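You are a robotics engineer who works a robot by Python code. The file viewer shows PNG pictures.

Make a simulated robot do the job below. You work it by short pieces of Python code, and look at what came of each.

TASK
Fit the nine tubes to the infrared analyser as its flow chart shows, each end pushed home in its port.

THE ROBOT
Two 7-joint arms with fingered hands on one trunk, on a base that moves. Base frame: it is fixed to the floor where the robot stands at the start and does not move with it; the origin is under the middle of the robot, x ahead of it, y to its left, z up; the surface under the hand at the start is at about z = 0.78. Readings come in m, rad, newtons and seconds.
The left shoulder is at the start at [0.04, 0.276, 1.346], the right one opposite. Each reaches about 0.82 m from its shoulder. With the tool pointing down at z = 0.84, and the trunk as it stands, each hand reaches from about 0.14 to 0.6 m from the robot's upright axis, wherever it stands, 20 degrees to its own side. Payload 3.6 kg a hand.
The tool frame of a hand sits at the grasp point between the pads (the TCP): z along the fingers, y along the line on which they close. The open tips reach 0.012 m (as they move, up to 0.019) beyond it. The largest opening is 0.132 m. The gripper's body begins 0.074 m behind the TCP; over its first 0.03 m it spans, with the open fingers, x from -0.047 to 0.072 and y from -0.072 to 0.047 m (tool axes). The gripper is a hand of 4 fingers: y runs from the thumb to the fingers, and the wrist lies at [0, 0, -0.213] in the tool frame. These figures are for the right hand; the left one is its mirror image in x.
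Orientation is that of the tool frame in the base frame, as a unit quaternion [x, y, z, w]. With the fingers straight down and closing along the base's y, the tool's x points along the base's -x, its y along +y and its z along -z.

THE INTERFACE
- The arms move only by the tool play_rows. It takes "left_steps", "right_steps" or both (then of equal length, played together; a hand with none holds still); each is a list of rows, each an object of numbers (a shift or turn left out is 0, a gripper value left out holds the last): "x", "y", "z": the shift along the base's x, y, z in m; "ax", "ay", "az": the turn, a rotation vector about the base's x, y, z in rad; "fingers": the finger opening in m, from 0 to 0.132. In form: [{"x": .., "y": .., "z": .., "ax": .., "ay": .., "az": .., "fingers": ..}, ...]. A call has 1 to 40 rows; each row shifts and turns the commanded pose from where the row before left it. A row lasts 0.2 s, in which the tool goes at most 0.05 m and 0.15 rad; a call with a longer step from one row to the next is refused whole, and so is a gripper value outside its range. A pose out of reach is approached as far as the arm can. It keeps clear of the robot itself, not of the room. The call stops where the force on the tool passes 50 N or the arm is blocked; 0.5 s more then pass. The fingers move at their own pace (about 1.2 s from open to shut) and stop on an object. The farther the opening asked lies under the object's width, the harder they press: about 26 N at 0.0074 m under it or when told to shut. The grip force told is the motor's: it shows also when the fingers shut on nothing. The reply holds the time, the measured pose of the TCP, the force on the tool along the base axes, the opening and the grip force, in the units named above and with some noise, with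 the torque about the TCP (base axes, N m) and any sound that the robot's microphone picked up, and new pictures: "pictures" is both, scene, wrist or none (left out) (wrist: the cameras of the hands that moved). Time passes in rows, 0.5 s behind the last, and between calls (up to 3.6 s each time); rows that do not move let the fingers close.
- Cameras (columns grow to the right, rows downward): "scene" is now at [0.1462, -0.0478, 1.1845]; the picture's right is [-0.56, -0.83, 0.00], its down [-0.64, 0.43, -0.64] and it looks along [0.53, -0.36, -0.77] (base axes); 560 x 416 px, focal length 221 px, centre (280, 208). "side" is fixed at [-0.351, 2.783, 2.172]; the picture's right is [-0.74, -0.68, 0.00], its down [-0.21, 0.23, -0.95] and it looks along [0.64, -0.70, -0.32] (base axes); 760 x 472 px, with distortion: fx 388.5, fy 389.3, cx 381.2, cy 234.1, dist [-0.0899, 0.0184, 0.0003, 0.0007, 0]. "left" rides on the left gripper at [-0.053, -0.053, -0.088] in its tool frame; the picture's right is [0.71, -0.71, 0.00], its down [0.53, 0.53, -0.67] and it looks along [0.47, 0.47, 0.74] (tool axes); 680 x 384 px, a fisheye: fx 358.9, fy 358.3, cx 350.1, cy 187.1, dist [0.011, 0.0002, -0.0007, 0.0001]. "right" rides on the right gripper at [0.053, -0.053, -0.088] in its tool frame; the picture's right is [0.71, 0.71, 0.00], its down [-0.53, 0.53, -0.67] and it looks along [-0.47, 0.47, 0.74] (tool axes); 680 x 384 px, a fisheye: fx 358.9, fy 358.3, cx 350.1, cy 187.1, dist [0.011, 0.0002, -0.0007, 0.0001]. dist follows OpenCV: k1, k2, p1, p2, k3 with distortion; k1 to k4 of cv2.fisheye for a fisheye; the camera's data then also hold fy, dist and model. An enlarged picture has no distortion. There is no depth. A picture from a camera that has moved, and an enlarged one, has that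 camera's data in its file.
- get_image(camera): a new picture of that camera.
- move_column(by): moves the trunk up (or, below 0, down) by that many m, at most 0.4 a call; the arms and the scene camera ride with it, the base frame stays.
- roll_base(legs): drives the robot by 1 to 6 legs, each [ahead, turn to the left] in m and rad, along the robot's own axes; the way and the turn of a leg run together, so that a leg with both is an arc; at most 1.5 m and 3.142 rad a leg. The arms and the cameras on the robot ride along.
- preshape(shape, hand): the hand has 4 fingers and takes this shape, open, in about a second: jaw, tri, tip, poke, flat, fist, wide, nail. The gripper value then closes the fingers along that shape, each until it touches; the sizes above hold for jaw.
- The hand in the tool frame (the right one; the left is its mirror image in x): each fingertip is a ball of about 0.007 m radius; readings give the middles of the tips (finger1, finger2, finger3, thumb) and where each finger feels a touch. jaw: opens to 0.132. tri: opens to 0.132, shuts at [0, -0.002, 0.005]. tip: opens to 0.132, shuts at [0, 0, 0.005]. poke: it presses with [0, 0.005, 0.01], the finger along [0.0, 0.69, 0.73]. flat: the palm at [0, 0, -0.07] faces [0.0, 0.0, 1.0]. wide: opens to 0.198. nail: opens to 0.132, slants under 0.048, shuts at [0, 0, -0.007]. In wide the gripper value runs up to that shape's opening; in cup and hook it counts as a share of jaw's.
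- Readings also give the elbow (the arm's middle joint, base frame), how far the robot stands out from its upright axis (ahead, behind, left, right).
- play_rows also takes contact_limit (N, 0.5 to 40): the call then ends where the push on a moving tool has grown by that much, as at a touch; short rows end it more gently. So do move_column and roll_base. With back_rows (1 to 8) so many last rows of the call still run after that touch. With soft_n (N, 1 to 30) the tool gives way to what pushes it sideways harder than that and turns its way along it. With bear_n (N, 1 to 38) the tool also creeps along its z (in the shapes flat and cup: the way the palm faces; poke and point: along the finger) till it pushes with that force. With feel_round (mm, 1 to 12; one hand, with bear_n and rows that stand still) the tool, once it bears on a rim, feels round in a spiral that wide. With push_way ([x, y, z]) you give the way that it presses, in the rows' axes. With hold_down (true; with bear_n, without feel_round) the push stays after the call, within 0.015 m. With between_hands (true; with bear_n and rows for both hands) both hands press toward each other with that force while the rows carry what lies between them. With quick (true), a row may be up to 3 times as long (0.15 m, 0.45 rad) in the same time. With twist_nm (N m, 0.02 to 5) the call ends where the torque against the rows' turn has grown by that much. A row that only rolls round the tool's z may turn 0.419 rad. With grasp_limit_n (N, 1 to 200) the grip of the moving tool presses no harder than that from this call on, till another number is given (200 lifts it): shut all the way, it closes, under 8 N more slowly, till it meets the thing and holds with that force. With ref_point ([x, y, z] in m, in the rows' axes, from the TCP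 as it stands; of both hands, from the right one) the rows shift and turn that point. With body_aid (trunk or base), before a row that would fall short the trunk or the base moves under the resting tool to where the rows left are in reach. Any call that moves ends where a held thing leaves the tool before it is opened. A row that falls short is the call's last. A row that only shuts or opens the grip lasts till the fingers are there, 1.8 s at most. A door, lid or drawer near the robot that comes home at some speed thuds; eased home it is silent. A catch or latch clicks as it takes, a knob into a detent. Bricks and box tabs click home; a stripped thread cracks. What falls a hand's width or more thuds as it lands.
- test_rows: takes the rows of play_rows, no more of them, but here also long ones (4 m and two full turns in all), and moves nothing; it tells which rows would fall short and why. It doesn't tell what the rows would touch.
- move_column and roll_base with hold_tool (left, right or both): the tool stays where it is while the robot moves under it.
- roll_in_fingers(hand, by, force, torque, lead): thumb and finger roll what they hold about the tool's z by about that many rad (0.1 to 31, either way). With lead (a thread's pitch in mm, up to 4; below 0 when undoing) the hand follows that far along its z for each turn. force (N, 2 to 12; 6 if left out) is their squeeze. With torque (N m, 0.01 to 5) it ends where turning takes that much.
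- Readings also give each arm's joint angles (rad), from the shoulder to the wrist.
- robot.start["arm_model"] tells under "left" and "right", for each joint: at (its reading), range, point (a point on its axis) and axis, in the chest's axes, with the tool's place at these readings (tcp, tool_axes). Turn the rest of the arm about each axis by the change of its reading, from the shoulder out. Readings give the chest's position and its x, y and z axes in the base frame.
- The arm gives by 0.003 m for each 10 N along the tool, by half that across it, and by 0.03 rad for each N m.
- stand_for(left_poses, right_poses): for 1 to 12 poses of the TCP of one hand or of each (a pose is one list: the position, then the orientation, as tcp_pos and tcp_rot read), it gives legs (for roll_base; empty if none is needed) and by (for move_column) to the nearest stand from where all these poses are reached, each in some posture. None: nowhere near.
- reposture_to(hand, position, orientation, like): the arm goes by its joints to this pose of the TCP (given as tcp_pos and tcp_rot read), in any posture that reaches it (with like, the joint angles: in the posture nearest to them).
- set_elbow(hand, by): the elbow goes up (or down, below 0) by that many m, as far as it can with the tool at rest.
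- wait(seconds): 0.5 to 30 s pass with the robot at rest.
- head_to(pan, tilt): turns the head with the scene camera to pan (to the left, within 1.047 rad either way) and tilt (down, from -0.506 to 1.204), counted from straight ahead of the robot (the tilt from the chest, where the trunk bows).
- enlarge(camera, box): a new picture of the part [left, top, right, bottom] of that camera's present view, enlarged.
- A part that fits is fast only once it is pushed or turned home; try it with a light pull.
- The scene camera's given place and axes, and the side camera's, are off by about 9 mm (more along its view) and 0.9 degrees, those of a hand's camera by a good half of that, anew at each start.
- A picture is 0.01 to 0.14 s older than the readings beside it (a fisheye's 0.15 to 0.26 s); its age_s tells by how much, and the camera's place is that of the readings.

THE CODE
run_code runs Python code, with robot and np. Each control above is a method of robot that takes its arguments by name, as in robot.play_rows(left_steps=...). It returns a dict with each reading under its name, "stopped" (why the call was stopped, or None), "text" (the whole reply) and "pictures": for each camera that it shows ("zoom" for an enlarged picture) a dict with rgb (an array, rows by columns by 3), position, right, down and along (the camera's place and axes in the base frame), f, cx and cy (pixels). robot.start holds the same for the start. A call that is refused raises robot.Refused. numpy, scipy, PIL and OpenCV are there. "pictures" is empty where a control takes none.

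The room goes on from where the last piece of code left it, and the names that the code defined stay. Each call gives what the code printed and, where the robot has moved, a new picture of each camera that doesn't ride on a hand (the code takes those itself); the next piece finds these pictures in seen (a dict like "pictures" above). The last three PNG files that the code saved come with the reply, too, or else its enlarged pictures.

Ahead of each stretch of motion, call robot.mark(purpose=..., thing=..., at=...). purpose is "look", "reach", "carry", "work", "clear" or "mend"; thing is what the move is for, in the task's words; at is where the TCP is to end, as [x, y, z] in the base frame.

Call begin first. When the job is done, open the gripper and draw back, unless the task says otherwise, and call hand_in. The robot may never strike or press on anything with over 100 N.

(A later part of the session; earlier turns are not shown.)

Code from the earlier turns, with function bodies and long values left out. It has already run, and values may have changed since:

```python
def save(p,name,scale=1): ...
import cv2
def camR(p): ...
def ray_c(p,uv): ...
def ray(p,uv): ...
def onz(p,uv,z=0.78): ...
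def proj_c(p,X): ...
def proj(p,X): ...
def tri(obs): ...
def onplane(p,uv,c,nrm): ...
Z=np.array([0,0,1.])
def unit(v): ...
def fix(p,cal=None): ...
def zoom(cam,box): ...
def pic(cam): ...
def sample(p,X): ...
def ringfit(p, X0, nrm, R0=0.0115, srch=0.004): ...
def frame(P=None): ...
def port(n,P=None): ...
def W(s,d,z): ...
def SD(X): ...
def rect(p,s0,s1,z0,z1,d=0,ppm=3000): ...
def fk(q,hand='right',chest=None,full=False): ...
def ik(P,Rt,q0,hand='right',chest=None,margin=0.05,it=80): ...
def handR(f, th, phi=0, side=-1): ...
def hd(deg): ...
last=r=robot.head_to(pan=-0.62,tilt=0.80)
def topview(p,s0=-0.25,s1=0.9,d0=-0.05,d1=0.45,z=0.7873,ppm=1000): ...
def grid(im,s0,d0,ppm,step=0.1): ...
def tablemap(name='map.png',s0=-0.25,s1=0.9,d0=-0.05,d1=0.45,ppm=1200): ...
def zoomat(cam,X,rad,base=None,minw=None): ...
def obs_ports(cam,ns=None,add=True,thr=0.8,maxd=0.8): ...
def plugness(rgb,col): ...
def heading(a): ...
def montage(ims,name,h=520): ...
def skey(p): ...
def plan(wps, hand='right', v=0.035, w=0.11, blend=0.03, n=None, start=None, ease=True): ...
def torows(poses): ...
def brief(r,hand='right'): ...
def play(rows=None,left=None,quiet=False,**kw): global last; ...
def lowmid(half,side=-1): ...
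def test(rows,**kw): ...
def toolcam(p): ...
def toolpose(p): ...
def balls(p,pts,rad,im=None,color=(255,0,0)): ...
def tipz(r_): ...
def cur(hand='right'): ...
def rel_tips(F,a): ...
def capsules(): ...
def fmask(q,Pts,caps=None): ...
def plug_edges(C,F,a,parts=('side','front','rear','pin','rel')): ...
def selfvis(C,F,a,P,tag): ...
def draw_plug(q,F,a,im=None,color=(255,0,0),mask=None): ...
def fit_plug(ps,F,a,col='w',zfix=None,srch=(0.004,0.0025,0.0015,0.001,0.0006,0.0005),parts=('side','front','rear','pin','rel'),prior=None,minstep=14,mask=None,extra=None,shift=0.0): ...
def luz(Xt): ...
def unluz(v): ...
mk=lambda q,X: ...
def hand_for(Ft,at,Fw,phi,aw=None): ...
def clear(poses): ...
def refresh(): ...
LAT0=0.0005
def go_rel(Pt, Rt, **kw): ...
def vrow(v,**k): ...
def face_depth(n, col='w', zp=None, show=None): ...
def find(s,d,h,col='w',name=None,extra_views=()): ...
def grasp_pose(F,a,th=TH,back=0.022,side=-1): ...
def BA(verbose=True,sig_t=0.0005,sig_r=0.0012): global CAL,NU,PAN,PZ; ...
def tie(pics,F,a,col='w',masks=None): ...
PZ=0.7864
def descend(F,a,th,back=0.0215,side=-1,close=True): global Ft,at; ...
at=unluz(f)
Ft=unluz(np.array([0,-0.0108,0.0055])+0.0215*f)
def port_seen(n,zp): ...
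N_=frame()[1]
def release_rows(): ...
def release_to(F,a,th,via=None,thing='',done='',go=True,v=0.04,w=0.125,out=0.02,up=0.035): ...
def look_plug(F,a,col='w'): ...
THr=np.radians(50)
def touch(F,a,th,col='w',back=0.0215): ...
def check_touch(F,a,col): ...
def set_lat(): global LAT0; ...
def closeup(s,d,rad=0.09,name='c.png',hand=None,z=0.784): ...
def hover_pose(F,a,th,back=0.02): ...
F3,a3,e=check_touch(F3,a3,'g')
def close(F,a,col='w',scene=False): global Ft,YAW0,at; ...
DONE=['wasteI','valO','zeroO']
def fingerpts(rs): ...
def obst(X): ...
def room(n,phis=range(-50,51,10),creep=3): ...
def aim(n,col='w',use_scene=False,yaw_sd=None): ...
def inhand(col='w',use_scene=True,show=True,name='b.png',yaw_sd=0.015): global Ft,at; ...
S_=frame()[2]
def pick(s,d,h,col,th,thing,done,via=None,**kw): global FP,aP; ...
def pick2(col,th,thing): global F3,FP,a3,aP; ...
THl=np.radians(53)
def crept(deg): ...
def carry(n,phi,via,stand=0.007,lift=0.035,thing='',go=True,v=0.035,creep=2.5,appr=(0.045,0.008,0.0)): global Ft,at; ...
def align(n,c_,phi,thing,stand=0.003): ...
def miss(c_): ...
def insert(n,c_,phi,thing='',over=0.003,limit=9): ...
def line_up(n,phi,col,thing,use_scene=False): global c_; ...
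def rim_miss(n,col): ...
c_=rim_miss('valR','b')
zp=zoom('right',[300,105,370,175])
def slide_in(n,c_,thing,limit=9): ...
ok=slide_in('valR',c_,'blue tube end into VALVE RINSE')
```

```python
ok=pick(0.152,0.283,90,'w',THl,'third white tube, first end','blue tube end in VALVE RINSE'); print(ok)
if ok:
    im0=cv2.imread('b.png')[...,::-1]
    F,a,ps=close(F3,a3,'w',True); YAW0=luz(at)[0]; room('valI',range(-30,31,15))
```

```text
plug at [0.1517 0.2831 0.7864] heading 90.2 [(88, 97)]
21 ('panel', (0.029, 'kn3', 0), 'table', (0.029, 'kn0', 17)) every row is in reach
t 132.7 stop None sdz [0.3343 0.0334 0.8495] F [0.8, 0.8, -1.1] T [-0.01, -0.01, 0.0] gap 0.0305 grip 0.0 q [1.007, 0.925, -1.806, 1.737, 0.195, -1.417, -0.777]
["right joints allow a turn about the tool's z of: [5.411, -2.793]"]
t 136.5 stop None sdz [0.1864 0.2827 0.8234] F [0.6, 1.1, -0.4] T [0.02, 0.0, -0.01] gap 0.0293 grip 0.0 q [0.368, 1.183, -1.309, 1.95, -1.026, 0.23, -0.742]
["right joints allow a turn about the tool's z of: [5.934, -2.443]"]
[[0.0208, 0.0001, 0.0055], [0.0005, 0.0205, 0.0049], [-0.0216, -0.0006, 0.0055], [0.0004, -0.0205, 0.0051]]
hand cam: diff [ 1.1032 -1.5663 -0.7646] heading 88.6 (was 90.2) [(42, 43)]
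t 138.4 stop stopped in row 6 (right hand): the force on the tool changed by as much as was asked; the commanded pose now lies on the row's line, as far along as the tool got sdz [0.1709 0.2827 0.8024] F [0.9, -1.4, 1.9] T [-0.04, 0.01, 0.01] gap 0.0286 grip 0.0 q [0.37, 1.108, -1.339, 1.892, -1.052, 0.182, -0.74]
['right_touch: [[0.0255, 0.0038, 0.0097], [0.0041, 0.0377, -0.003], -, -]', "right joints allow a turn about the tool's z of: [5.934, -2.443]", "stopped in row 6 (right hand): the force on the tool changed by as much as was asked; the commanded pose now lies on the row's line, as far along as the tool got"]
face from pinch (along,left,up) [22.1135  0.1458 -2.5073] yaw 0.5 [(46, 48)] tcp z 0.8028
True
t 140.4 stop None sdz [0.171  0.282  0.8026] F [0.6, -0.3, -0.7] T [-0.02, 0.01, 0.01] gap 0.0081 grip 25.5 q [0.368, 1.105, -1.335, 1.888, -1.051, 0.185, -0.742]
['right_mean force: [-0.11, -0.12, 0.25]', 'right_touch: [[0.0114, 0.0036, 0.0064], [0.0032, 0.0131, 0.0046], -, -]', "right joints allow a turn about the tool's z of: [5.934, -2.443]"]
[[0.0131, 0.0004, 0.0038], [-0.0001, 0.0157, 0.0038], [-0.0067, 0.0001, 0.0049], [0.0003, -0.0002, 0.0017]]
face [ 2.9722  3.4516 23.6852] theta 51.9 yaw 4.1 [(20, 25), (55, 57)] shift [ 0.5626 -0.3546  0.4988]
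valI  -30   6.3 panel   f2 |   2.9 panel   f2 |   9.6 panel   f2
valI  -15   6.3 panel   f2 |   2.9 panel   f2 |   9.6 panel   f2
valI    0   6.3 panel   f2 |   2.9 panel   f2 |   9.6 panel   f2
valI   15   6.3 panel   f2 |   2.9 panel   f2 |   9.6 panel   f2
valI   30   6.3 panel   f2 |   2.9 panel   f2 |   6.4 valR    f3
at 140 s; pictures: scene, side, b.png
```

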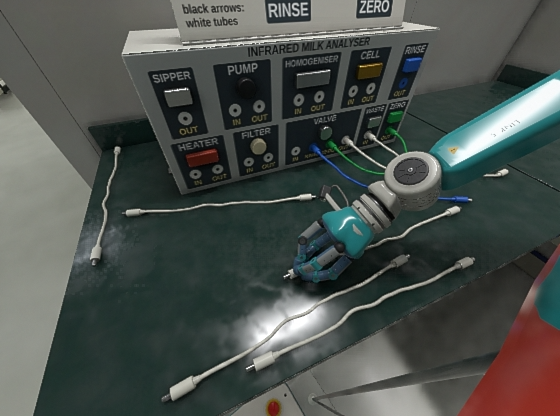

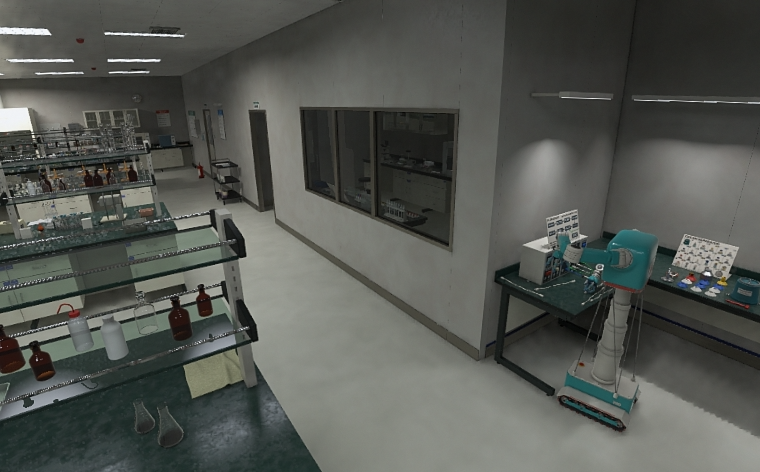

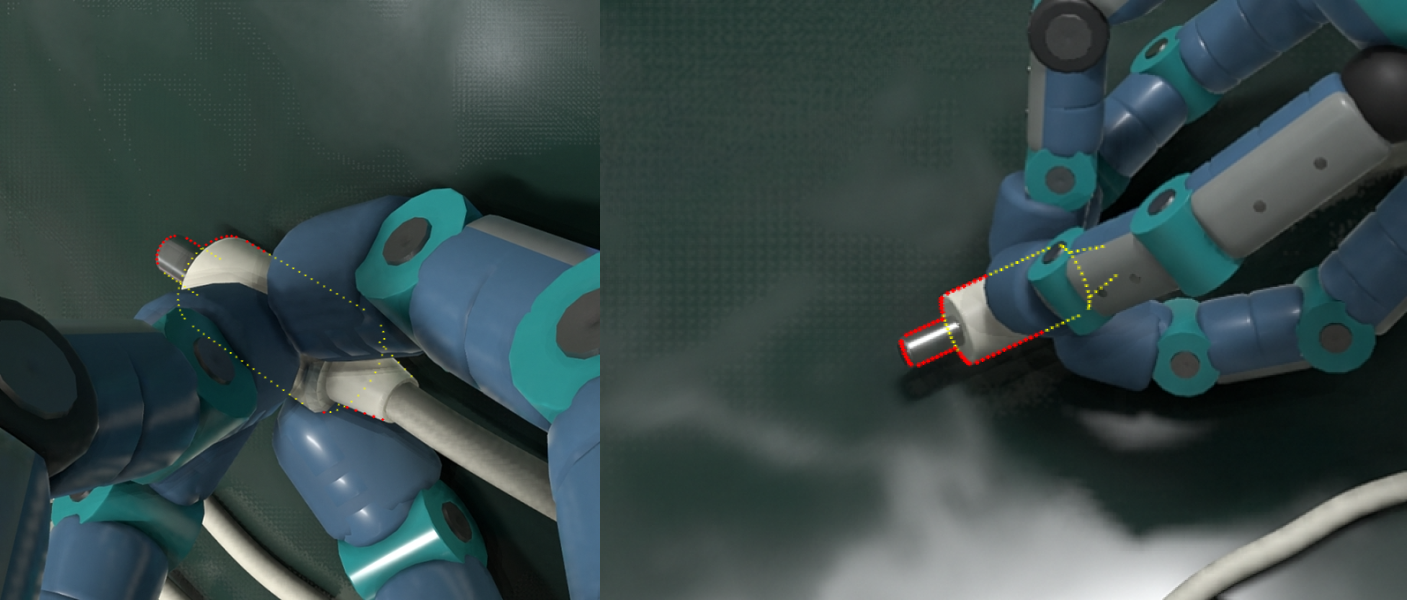

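```python
T_='third white tube to VALVE IN'
if carry('valI',18,[(0.21,0.12,0.85,40,5)],thing=T_,appr=(0.04,0.008,-0.008)): print(line_up('valI',18,'w',T_,True))
```

```text
19 ('panel', (0.033, 'kn2', 19), 'table', (0.008, 'kn0', 0)) every row is in reach
t 144.7 stop None sdz [0.3    0.038  0.8417] F [-0.1, 0.2, -0.1] T [-0.01, 0.0, -0.01] gap 0.0081 grip 26.1 q [0.642, 1.141, -1.407, 1.817, -0.173, -0.794, -0.131]
['right_touch: [[0.011, 0.0028, 0.0062], [0.0024, 0.013, 0.0046], -, -]', "right joints allow a turn about the tool's z of: [5.411, -3.84]"]
face [ 2.9572  3.5576 23.2844] theta 50.6 yaw 4.2 [(24, 29), (15, 16)] shift [-0.3852 -0.9846  0.622 ]
ring [-0.643   0.4272  0.2642] 12.23 0.88
pin tip from port (s,d,z) [-0.0235  7.2691 -0.8923] yaw 0.4 pitch -0.9
True
at 146 s; pictures: scene, side, b.png
```

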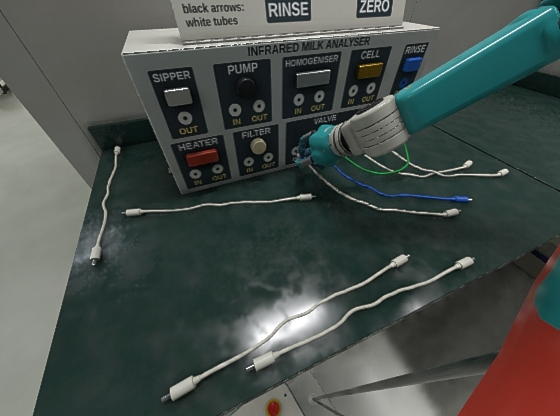

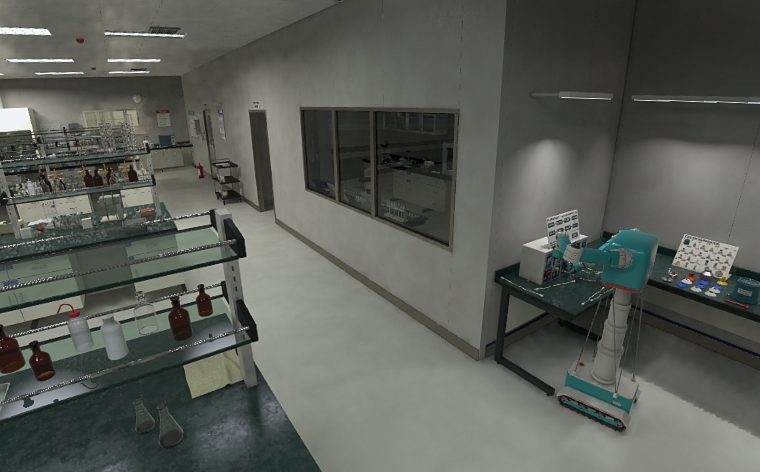

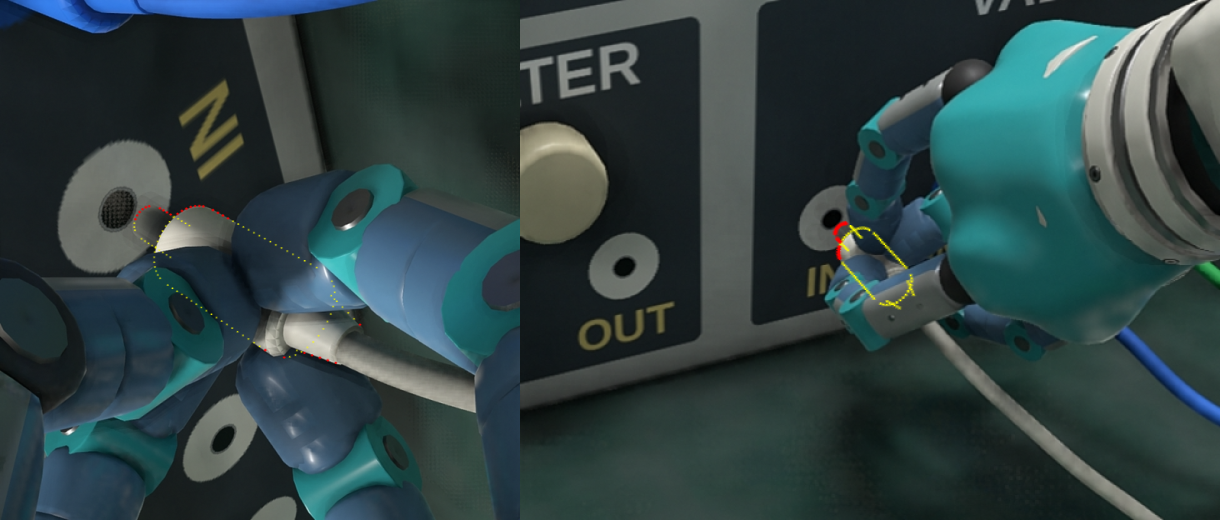

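```python
def push_home(n,c_,phi,col,thing):
    N=frame()[1]; ok=insert(n,c_,phi,thing,limit=7)
    for k in range(2):
        if ok: break
        P,R=cur(); dep=(port(n)-(P+R@Ft))@N; print('face before panel by %.1f mm'%(dep*1000))
        if dep>0.008:
            c2=rim_miss(n,col)
            if np.linalg.norm(c2-(last['campose'][0]+last['campose'][1]@(Ft+at*0.011)))>0.004: break
            ok=slide_in(n,c2,thing)
        else: break
    save(insert.im,'a.png'); return ok
ok=push_home('valI',c_-Z*0.0003,18,'w','third white tube end into VALVE IN'); print(ok)
if ok: tablemap()
```

```text
t 147.8 stop None sdz [0.2998 0.0211 0.8408] F [-3.4, 0.5, -0.8] T [-0.05, -0.02, -0.02] gap 0.0081 grip 25.8 q [0.675, 1.119, -1.407, 1.751, -0.131, -0.747, -0.154]
['right_touch: [[0.0111, 0.0034, 0.0062], [0.0027, 0.0133, 0.005], -, -]', "right joints allow a turn about the tool's z of: [5.411, -3.84]", 'heard: snap']
face from port (s,d,z) [ 0.6903  0.0449 -1.64  ] push 3.4
True
at 148 s; pictures: scene, side, a.png, map.png
```

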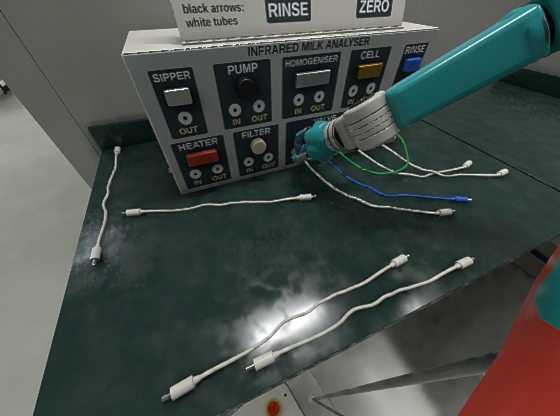

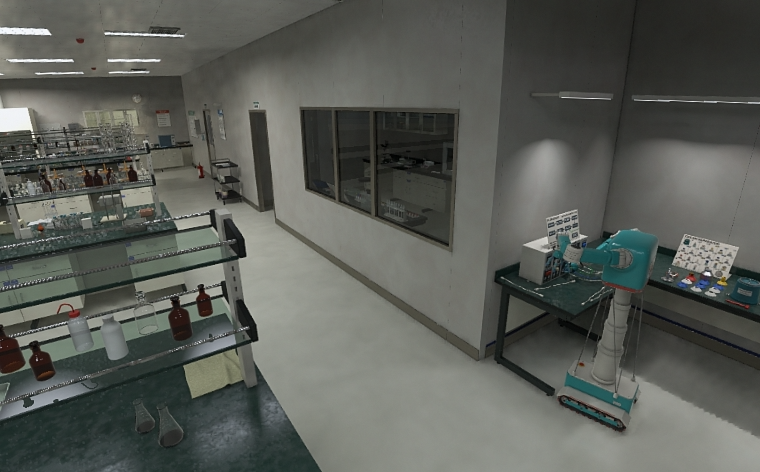

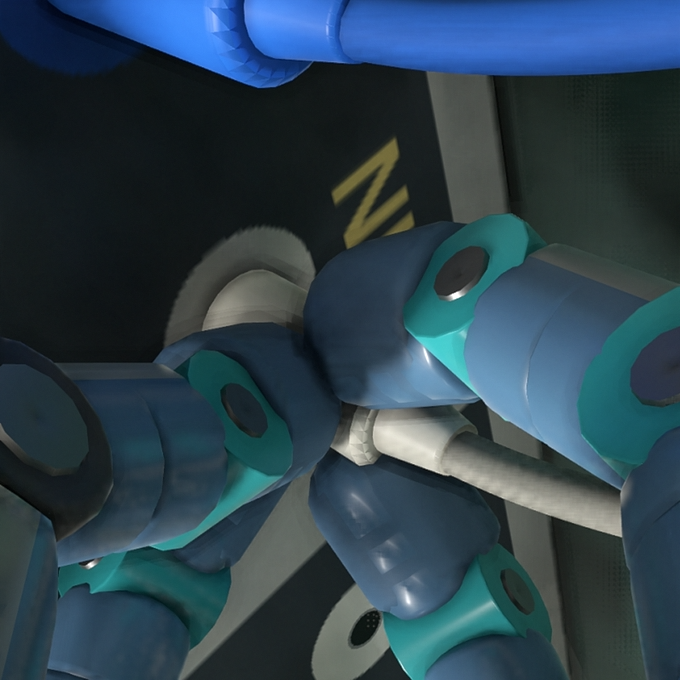

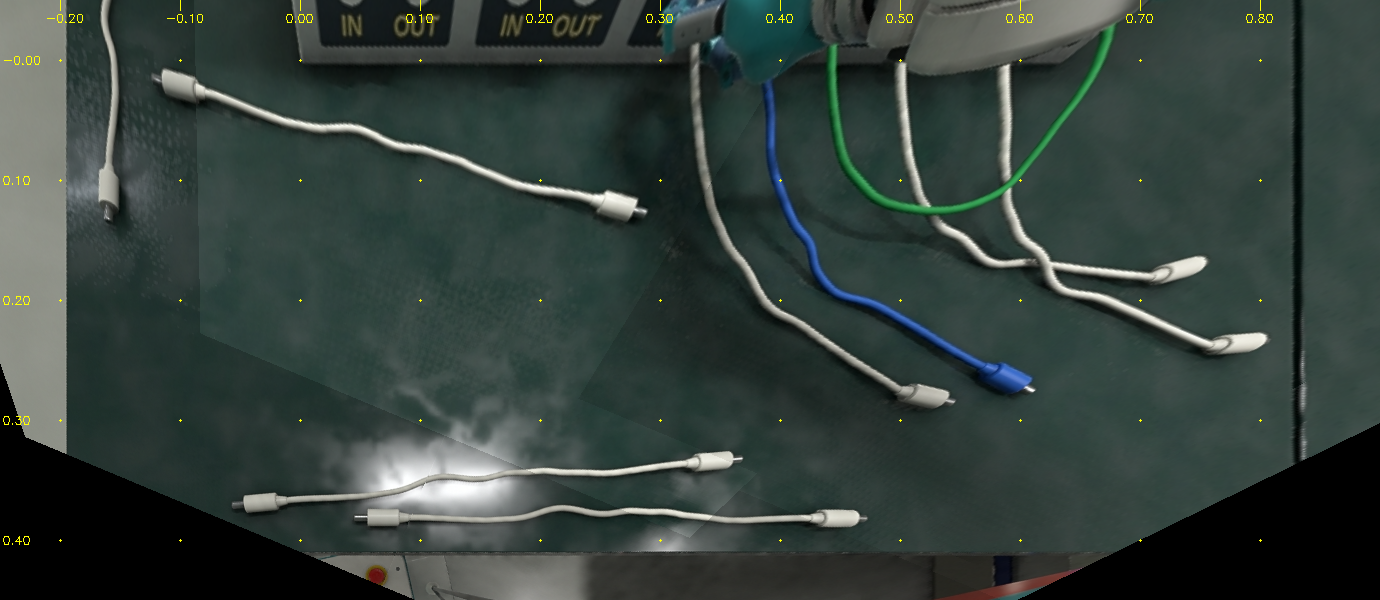

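```python
FP,aP=find(0.603,0.272,-116,'b')
Pg,Rg=grasp_pose(FP,aP,THr,0.0215); closeup(0.57,0.26,0.09,hand=[(Pg,Rg)])
release_to(FP,aP,THr,go=False)
```

```text
plug at [0.5994 0.2705 0.7864] heading -117.1 [(73, 82)]
24 ('panel', (0.033, 'kn2', 0), 'table', (0.032, 'kn0', 20)) every row is in reach
at 148 s; pictures: scene, side, c.png
```

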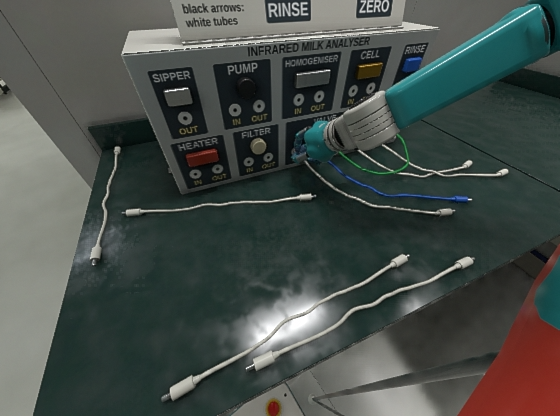

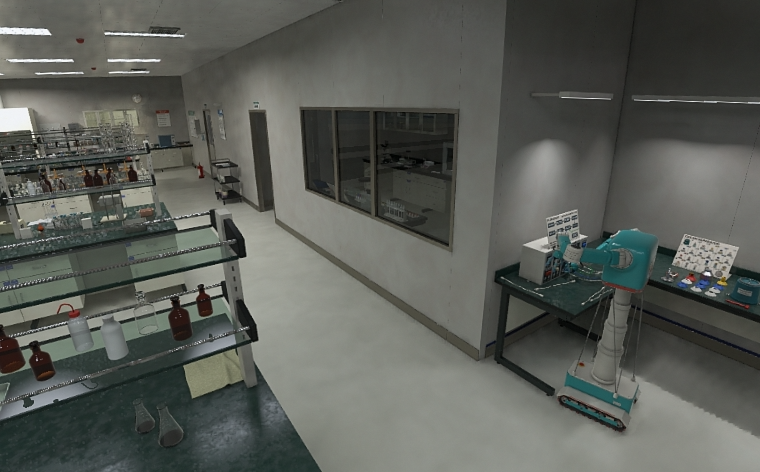

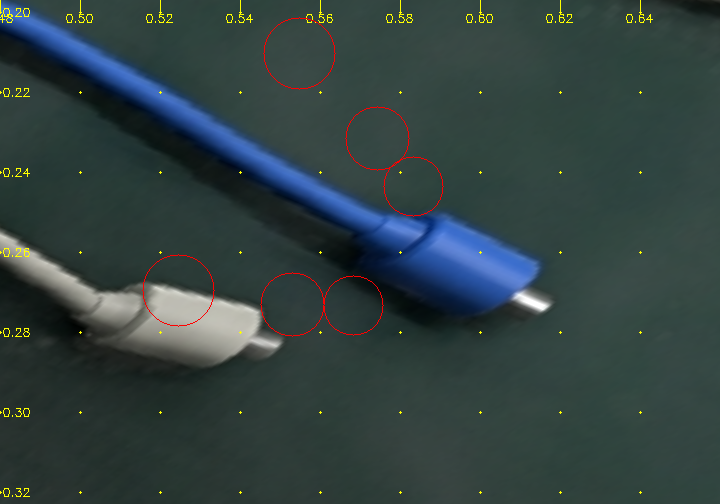

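```python
THb=np.radians(48.5)
ok=pick(0.5994,0.2705,-117,'b',THb,'blue tube, second end','third white tube end in VALVE IN',via=[(W(0.45,0.17,0.89),handR(hd(-55),THb),None)]); print(ok)
```

```text
plug at [0.5993 0.2705 0.7864] heading -117.1 [(76, 79)]
24 ('panel', (0.033, 'kn2', 0), 'table', (0.033, 'kn0', 20)) every row is in reach
t 149.1 stop None sdz [0.3029 0.0351 0.8492] F [0.2, -0.3, 0.4] T [-0.04, 0.0, 0.02] gap 0.0285 grip 0.1 q [0.675, 1.159, -1.433, 1.831, -0.154, -0.794, -0.124]
["right joints allow a turn about the tool's z of: [5.411, -3.665]"]
t 153.5 stop None sdz [0.569  0.2556 0.8233] F [0.4, -0.2, 0.1] T [-0.01, -0.02, 0.0] gap 0.0286 grip 0.0 q [0.353, 1.204, -1.059, 1.634, 0.876, -1.752, 0.532]
["right joints allow a turn about the tool's z of: [2.793, -3.665]"]
[[0.0211, -0.0002, 0.0056], [-0.0001, 0.0212, 0.0049], [-0.0211, -0.0004, 0.005], [0.0004, -0.0214, 0.0051]]
hand cam: diff [-1.3492  2.7698 -0.075 ] heading -117.0 (was -117.1) [(1, 1)]
t 155.5 stop stopped in row 6 (right hand): the force on the tool changed by as much as was asked; the commanded pose now lies on the row's line, as far along as the tool got sdz [0.5825 0.2649 0.8014] F [0.4, -0.5, 2.1] T [0.05, -0.03, -0.02] gap 0.0284 grip 0.1 q [0.337, 1.189, -1.103, 1.578, 0.846, -1.677, 0.531]
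['right_touch: [[0.0256, 0.0046, 0.0091], [0.0041, 0.026, 0.0088], -, -]', "right joints allow a turn about the tool's z of: [3.84, -3.665]", "stopped in row 6 (right hand): the force on the tool changed by as much as was asked; the commanded pose now lies on the row's line, as far along as the tool got"]
face from pinch (along,left,up) [17.6091 -0.1275 -2.6969] yaw 0.1 [(53, 56)] tcp z 0.8020
False
at 156 s; pictures: scene, side, b.png
```

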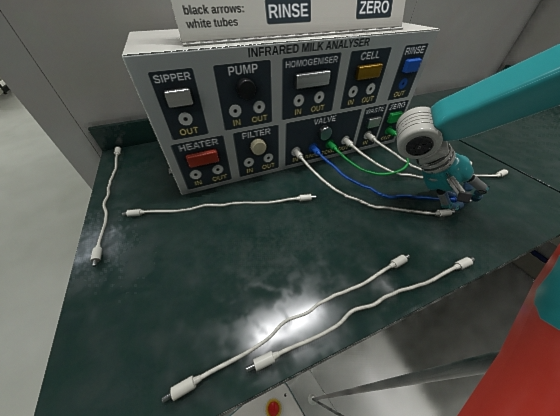

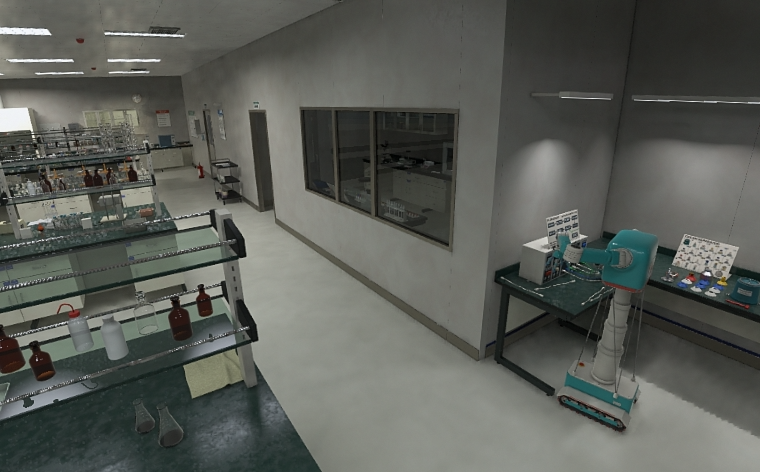

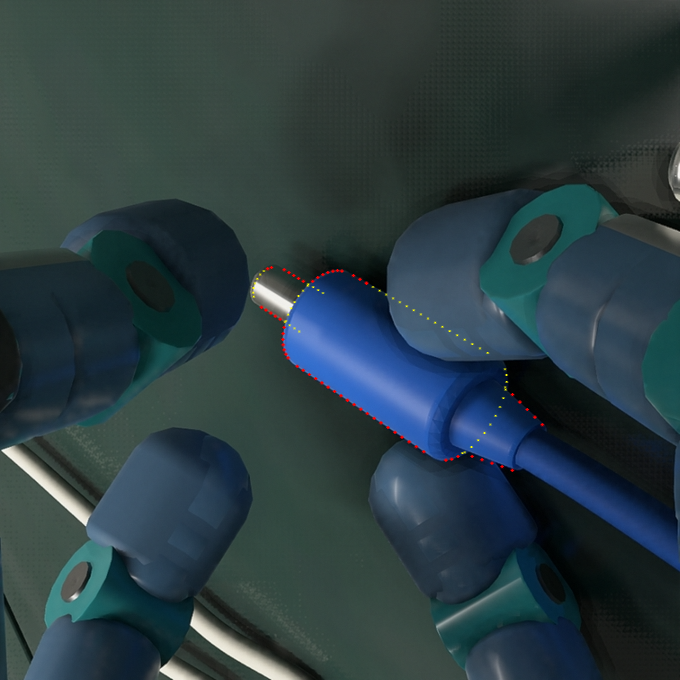

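```python
def adjust(col,target=21.5):
    global F3,a3,e3
    P,R=last['campose']; pinch=P+R@unluz([0,-0.0108,0.0055]); d=F3-a3*target/1000-pinch; d[2]=0
    play([vrow(Z*0.0018+d*0.4),vrow(d*0.6),vrow(-Z*0.0015),vrow(-Z*0.0015)],contact_limit=3)
    F3,a3,e3=check_touch(F3,a3,col)
    return 19.5<e3[0]<23 and abs(e3[1])<3
def look_plug(F,a,col='w'):
    zr=zoomat('right',F-a*0.013,0.03); last['campose']=toolpose(zr); caps=capsules(); mk=lambda q,X:fmask(q,X,caps)
    F2,a2,inl=fit_plug([zr],F,a,col=col,mask=mk,prior=(0.002,0.03),extra=lambda F_,a_:[(F_[2]-PZ)/0.0004,a_[2]/0.02])
    print('hand cam: diff',(SD(F2)-SD(F))*1000,'heading %.1f (was %.1f)'%(heading(a2),heading(a)),inl)
    look_plug.im=draw_plug(fix(zr),F2,a2,mask=mk); save(look_plug.im,'b.png')
    if inl[0][0]<20: return F,a
    return (F2+F)/2,unit(unit([a2[0],a2[1],0])+a)
def yaw_prior():
    t=np.array(last['right_fingertips']); return np.radians(1.5*(t[1][1]-t[0][0])*1000+0.3)
def close(F,a,col='w',scene=False):
    global Ft,at,YAW0
    P,R=last['campose']; at=R.T@a; Ft=R.T@(F+Z*0.004-P)
    r=play([dict(fingers=0.0)]); print(r['right_fingertips']); set_lat()
    YAW0=0.3*luz(at)[0]+yaw_prior(); v=luz(Ft); v[0]=LAT0+0.02*YAW0; Ft=unluz(v); v=luz(at); v[0]=YAW0; at=unit(unluz(v))
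    out=inhand(col,use_scene=scene); YAW0=(YAW0+luz(at)[0])/2 if not scene else luz(at)[0]; return out
if adjust('b'):
    F,a,ps=close(F3,a3,'b'); room('rinO',range(-50,31,10))
```

```text
t 157.3 stop stopped in row 4 (right hand): the force on the tool changed by as much as was asked; the commanded pose now lies on the row's line, as far along as the tool got sdz [0.5787 0.2618 0.8022] F [-1.0, -0.9, 1.7] T [0.02, 0.04, 0.03] gap 0.0284 grip 0.0 q [0.344, 1.183, -1.101, 1.576, 0.848, -1.686, 0.531]
['right_touch: [[0.0276, 0.0044, 0.0086], -, -, -]', "right joints allow a turn about the tool's z of: [3.84, -3.665]", "stopped in row 4 (right hand): the force on the tool changed by as much as was asked; the commanded pose now lies on the row's line, as far along as the tool got"]
face from pinch (along,left,up) [21.3139 -1.1067 -3.0375] yaw 0.9 [(52, 54)] tcp z 0.8020
t 159.2 stop None sdz [0.5786 0.2616 0.802 ] F [0.0, -0.1, 0.7] T [-0.01, -0.02, -0.04] gap 0.0079 grip 26.2 q [0.342, 1.183, -1.101, 1.578, 0.848, -1.686, 0.532]
['right_mean force: [-0.16, 0.1, 0.26]', 'right_touch: [[0.0126, 0.0025, 0.0046], [0.0024, 0.0113, 0.0063], -, -]', "right joints allow a turn about the tool's z of: [3.84, -3.665]"]
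[[0.0151, 0.0, 0.0046], [0.0001, 0.0131, 0.0048], [-0.0048, 0.0004, 0.0046], [-0.0001, -0.0028, 0.0017]]
face [-1.3741  4.175  22.7578] theta 47.0 yaw -3.7 [(39, 41)] shift [0. 0. 0.]
rinO  -50  -0.9 block   f3 |  -7.7 block   f3 |  -4.2 block   f3
rinO  -40  -1.4 block   f3 |  -7.7 block   f3 |  -4.5 block   f3
rinO  -30  -1.5 block   f3 |  -7.7 block   f3 |  -4.5 block   f3
rinO  -20  -1.5 block   f3 |  -7.7 block   f3 |  -4.2 block   f3
rinO  -10  -2.1 block   f2 |  -7.7 block   f3 |  -3.7 block   f3
rinO    0  -2.8 block   f2 |  -7.7 block   f3 |  -3.2 block   f3
rinO   10  -3.3 block   f2 |  -7.4 block   f2 |  -1.8 block   f3
rinO   20  -3.4 block   f2 |  -7.6 block   f2 |  -2.4 block   f2
rinO   30  -3.4 block   f2 |  -7.7 block   f2 |  -2.5 block   f2
at 159 s; pictures: scene, side, b.png
```

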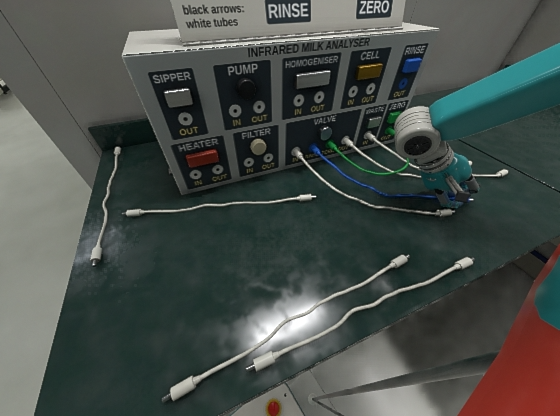

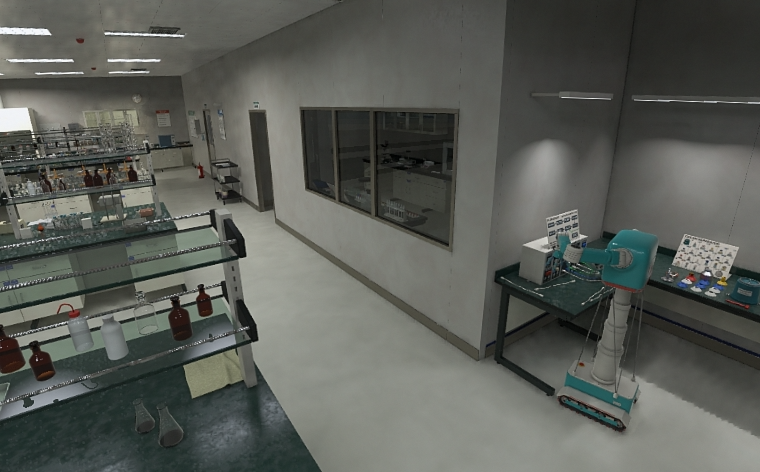

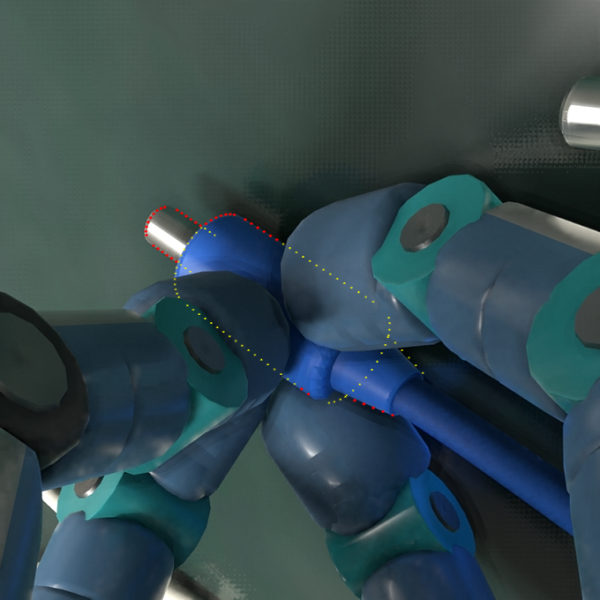

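```python
keep=(Ft.copy(),at.copy()); D0=list(DONE); DONE[:]=[]
Ft=unluz([0.0004,0.0018,0.0189]);at=unluz([0,np.cos(np.radians(44.5)),np.sin(np.radians(44.5))]); room('wasteI',[-35],creep=0)
Ft=unluz([-0.0005,0.0027,0.0234]);at=unluz([-0.03,np.cos(np.radians(49.8)),np.sin(np.radians(49.8))]); room('zeroO',[-25],creep=0)
Ft,at=keep; DONE[:]=D0
room('rinO',[-90,-80,-70,-60,60,70,80,90])
```

```text
wasteI  -35  -5.2 block   f3 |  -8.0 block   f3 |  -7.7 block   f3
zeroO  -25   0.0 block   f3 |  -7.7 block   f3 |  -2.3 block   f3
rinO  -90   5.5 panel   f2 |   0.9 panel   f3 |   3.8 block   f3
rinO  -80   5.5 panel   f2 |  -0.8 block   f3 |  -0.6 block   f3
rinO  -70   2.0 block   f3 |  -6.6 block   f3 |  -3.0 block   f3
rinO  -60  -0.5 block   f3 |  -7.7 block   f3 |  -3.7 block   f3
rinO   60  -2.1 block   f2 |  -7.4 block   f2 |  -2.3 block   f2
rinO   70  -0.2 block   f2 |  -6.3 block   f2 |  -1.4 block   f2
rinO   80   3.9 block   f2 |  -2.2 block   f2 |  -0.2 block   f2
rinO   90   5.5 panel   f2 |   0.9 panel   f3 |   3.3 block   f2
at 159 s; pictures: none, as the robot has not moved
```

```python
T_='blue tube to RINSE OUT'
if carry('rinO',-30,[(0.595,0.17,0.90,-65,-10)],thing=T_,lift=0.03,appr=(0.045,-0.005,0.0)): print(line_up('rinO',-30,'b',T_))
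```

```text
23 ('panel', (0.027, 'kn3', 23), 'table', (0.011, 'kn0', 0)) every row is in reach
t 164.3 stop None sdz [0.5787 0.0366 0.9662] F [0.4, 0.4, -0.6] T [-0.01, 0.01, 0.01] gap 0.0078 grip 25.9 q [0.585, 1.693, -1.274, 1.864, 0.243, -0.754, -1.11]
['right_touch: [[0.0124, 0.003, 0.0061], [0.0027, 0.0105, 0.0067], -, -]', "right joints allow a turn about the tool's z of: [6.283, -2.094]"]
face [-1.7452  4.7248 22.2521] theta 44.5 yaw -4.8 [(33, 33)] shift [0. 0. 0.]
ring [-0.1887 -1.4959  2.3109] 11.83 0.92
pin tip from port (s,d,z) [ 0.9516  7.3276 -2.9684] yaw -0.9 pitch 0.7
t 165.2 stop None sdz [0.5794 0.0321 0.9695] F [-0.4, 0.0, -1.1] T [-0.01, -0.02, -0.01] gap 0.0078 grip 26.1 q [0.604, 1.7, -1.276, 1.854, 0.286, -0.723, -1.154]
['right_touch: [[0.0129, 0.0029, 0.0061], [0.0036, 0.0112, 0.0075], -, -]', "right joints allow a turn about the tool's z of: [6.283, -1.92]"]
face [-1.7012  4.7385 22.317 ] theta 44.5 yaw -4.8 [(36, 38)] shift [0. 0. 0.]
ring [-0.7943  0.7881 -0.3949] 12.33 0.78
pin tip from port (s,d,z) [1.2343 2.3151 3.0723] yaw -0.1 pitch -0.1
True
at 165 s; pictures: scene, side, b.png
```

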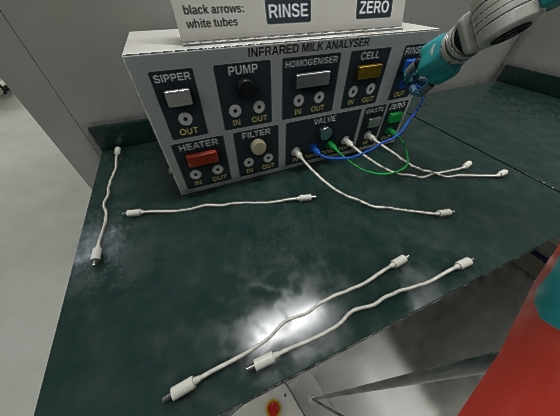

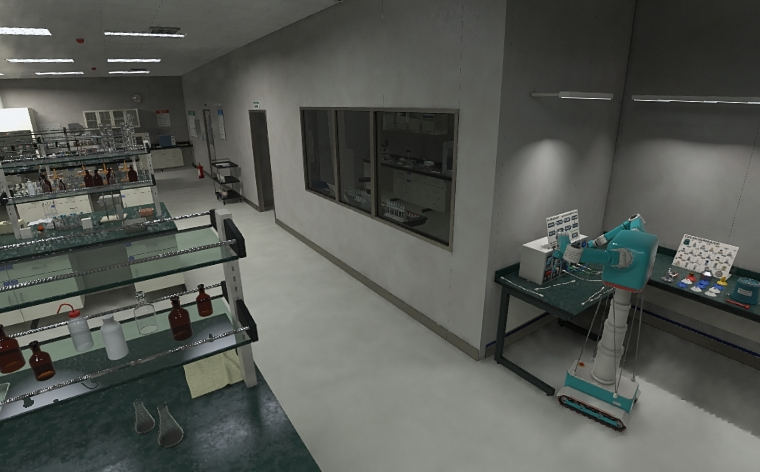

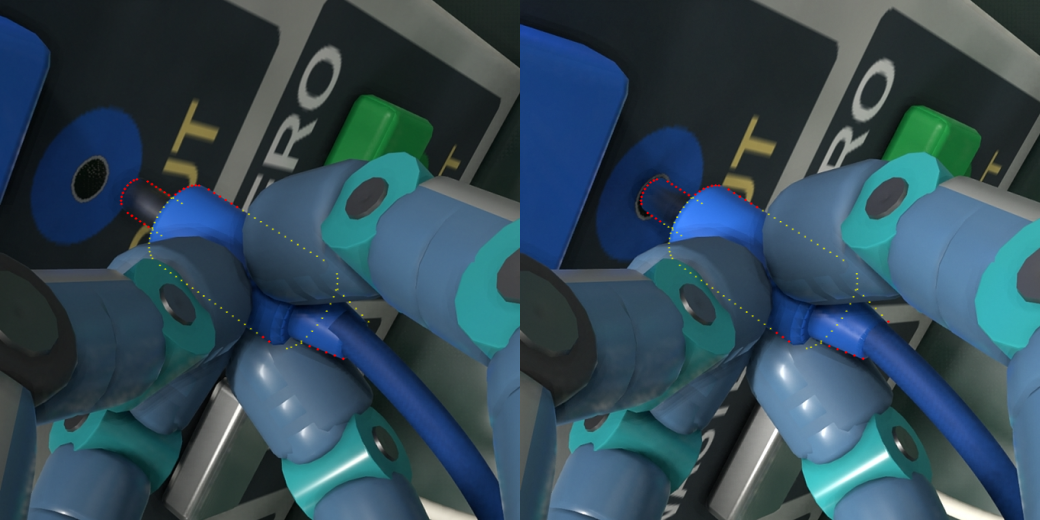

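```python
last=robot.wait(seconds=0.5); brief(last)
c_=aim('rinO','b')
```

```text
t 165.7 stop None sdz [0.5794 0.0322 0.9694] F [-0.6, 0.8, -0.6] T [0.01, -0.01, 0.02] gap 0.0078 grip 25.7 q [0.604, 1.7, -1.276, 1.854, 0.286, -0.724, -1.154]
['right_mean force: [-0.08, 0.11, -0.36]', 'right_touch: [[0.0131, 0.0031, 0.006], [0.0039, 0.0105, 0.0075], -, -]']
face [-1.7343  4.7713 22.2477] theta 44.2 yaw -4.8 [(36, 38)] shift [0. 0. 0.]
ring [-0.6146  0.7514 -0.2257] 12.33 0.79
pin tip from port (s,d,z) [1.1817 2.4668 2.9039] yaw -0.0 pitch 0.1
at 166 s; pictures: scene, side, b.png
```

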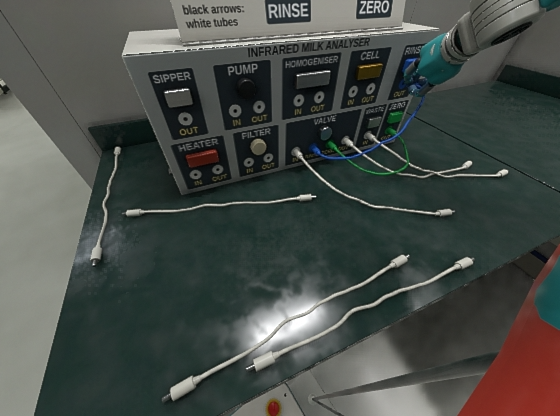

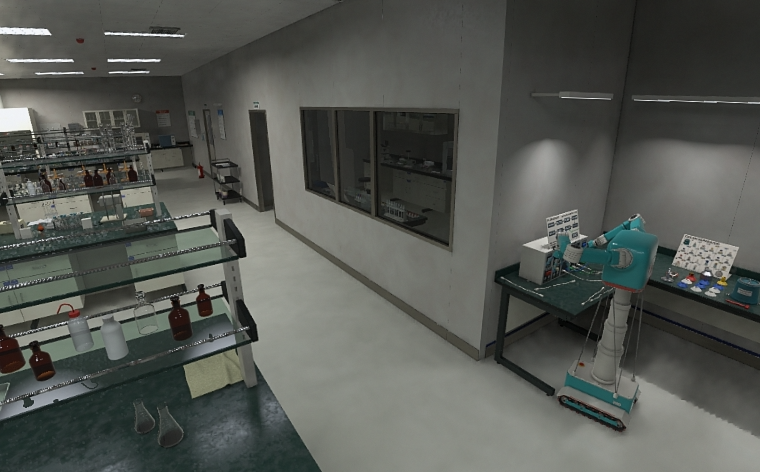

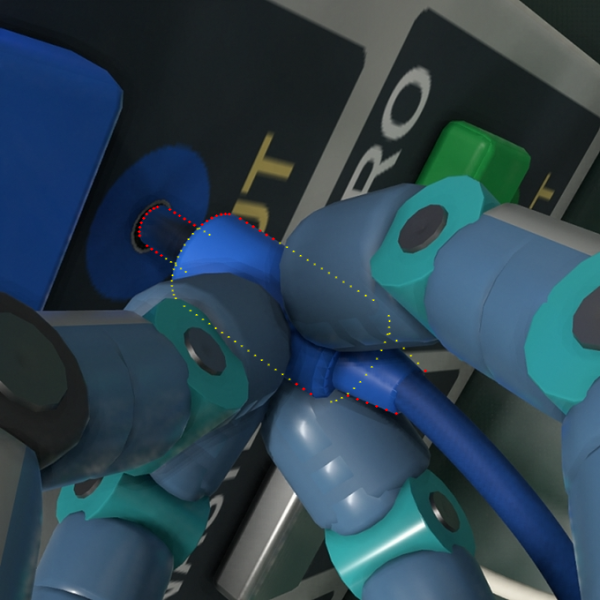

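```python
STILL=[dict(x=0.0),dict(x=0.0)]
def carry(n,phi,via,stand=0.006,lift=0.035,thing='',go=True,v=0.035,creep=2.5,appr=(0.045,0.008,0.0)):
    global Ft,at
    N=frame()[1]; P,R=cur(); Fc,ac=crept(creep); Pt,Rt=hand_for(Fc,ac,port(n)-N*(0.011+stand),np.radians(phi))
    wps=[(P+Z*lift,None,None)] if lift else []
    for s,d,z,h,ph in via: wps.append(hand_for(Ft,at,W(s,d,z),np.radians(ph),hd(h))+(None,))
    wps+=[(Pt-N*appr[0]+Z*appr[1]+frame()[2]*appr[2],Rt,None),(Pt-N*0.008,Rt,None)]
    poses=plan(wps,blend=0.05,v=v); rows=torows(poses)+[vrow(N*0.005),vrow(N*0.003)]+STILL; t=test(rows[:40]); print(len(rows),clear(poses),t)
    if go and t.startswith('every'):
        robot.mark(purpose='carry',thing=thing,at=Pt.tolist())
        for i in range(0,len(rows),40):
            r=play(rows[i:i+40])
            if r['stopped']: return False
        Ft,at=crept(creep*0.6)
        return True
    return False
def align(n,c_,phi,thing,stand=0.003):
    N=frame()[1]; P,R=last['campose']; Pt,Rt=hand_for(Ft,at,c_-N*(0.011+stand),np.radians(phi))
    robot.mark(purpose='carry',thing=thing,at=Pt.tolist())
    return play(torows(plan([(Pt,Rt,None)],start=(P,R),v=0.003,w=0.04,ease=False))+STILL[:1])
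def insert(n,c_,phi,thing='',over=0.003,limit=9):
    N=frame()[1]; P,R=last['campose']; F=P+R@Ft; d0=(c_-F)@N-0.011; st=min(0.002,d0)
    if miss(c_)[1]>1.5: Pt,Rt=hand_for(Ft,at,c_-N*(0.011+st),np.radians(phi))
    else: Pt,Rt=c_-N*st-R@(Ft+at*0.011),R
    Pt=Pt+Z*0.0003
    rows=torows(plan([(Pt,Rt,None)],start=(P,R),v=0.002,w=0.04,ease=False))
    L=st+0.011+over; rows+=[vrow(N*0.0008)]+[vrow(N*(L-0.0008)/7)]*7
    robot.mark(purpose='work',thing=thing,at=(Pt+N*(st+0.011)).tolist())
    r=play(rows,contact_limit=limit); P2,R2_=cur()
    print('face from port (s,d,z)',(SD(P2+R2_@Ft)-SD(c_))*1000,'push %.1f'%-(np.array(r['right_ft_force'])@N))
    insert.im=zoom('right',[280,80,480,230])['rgb']
    ok='snap' in r['text']
    if ok: DONE.append(n)
    return ok
ok=push_home('rinO',c_+N_*0.0002,-30,'b','blue tube end into RINSE OUT'); print(ok)
if ok: tablemap()
```

```text
t 168.5 stop stopped in row 10 (right hand): the force on the tool changed by as much as was asked; the commanded pose now lies on the row's line, as far along as the tool got sdz [0.5783 0.019  0.9663] F [-3.1, 1.8, -2.4] T [0.04, -0.02, -0.04] gap 0.0079 grip 25.8 q [0.627, 1.66, -1.274, 1.801, 0.319, -0.719, -1.197]
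['right_touch: [[0.013, 0.003, 0.0055], [0.0032, 0.0114, 0.0066], -, -]', "right joints allow a turn about the tool's z of: [6.283, -1.92]", 'heard: snap', "stopped in row 10 (right hand): the force on the tool changed by as much as was asked; the commanded pose now lies on the row's line, as far along as the tool got"]
face from port (s,d,z) [-0.5744 -1.2299 -0.7807] push 3.4
True
at 169 s; pictures: scene, side, a.png, map.png
```

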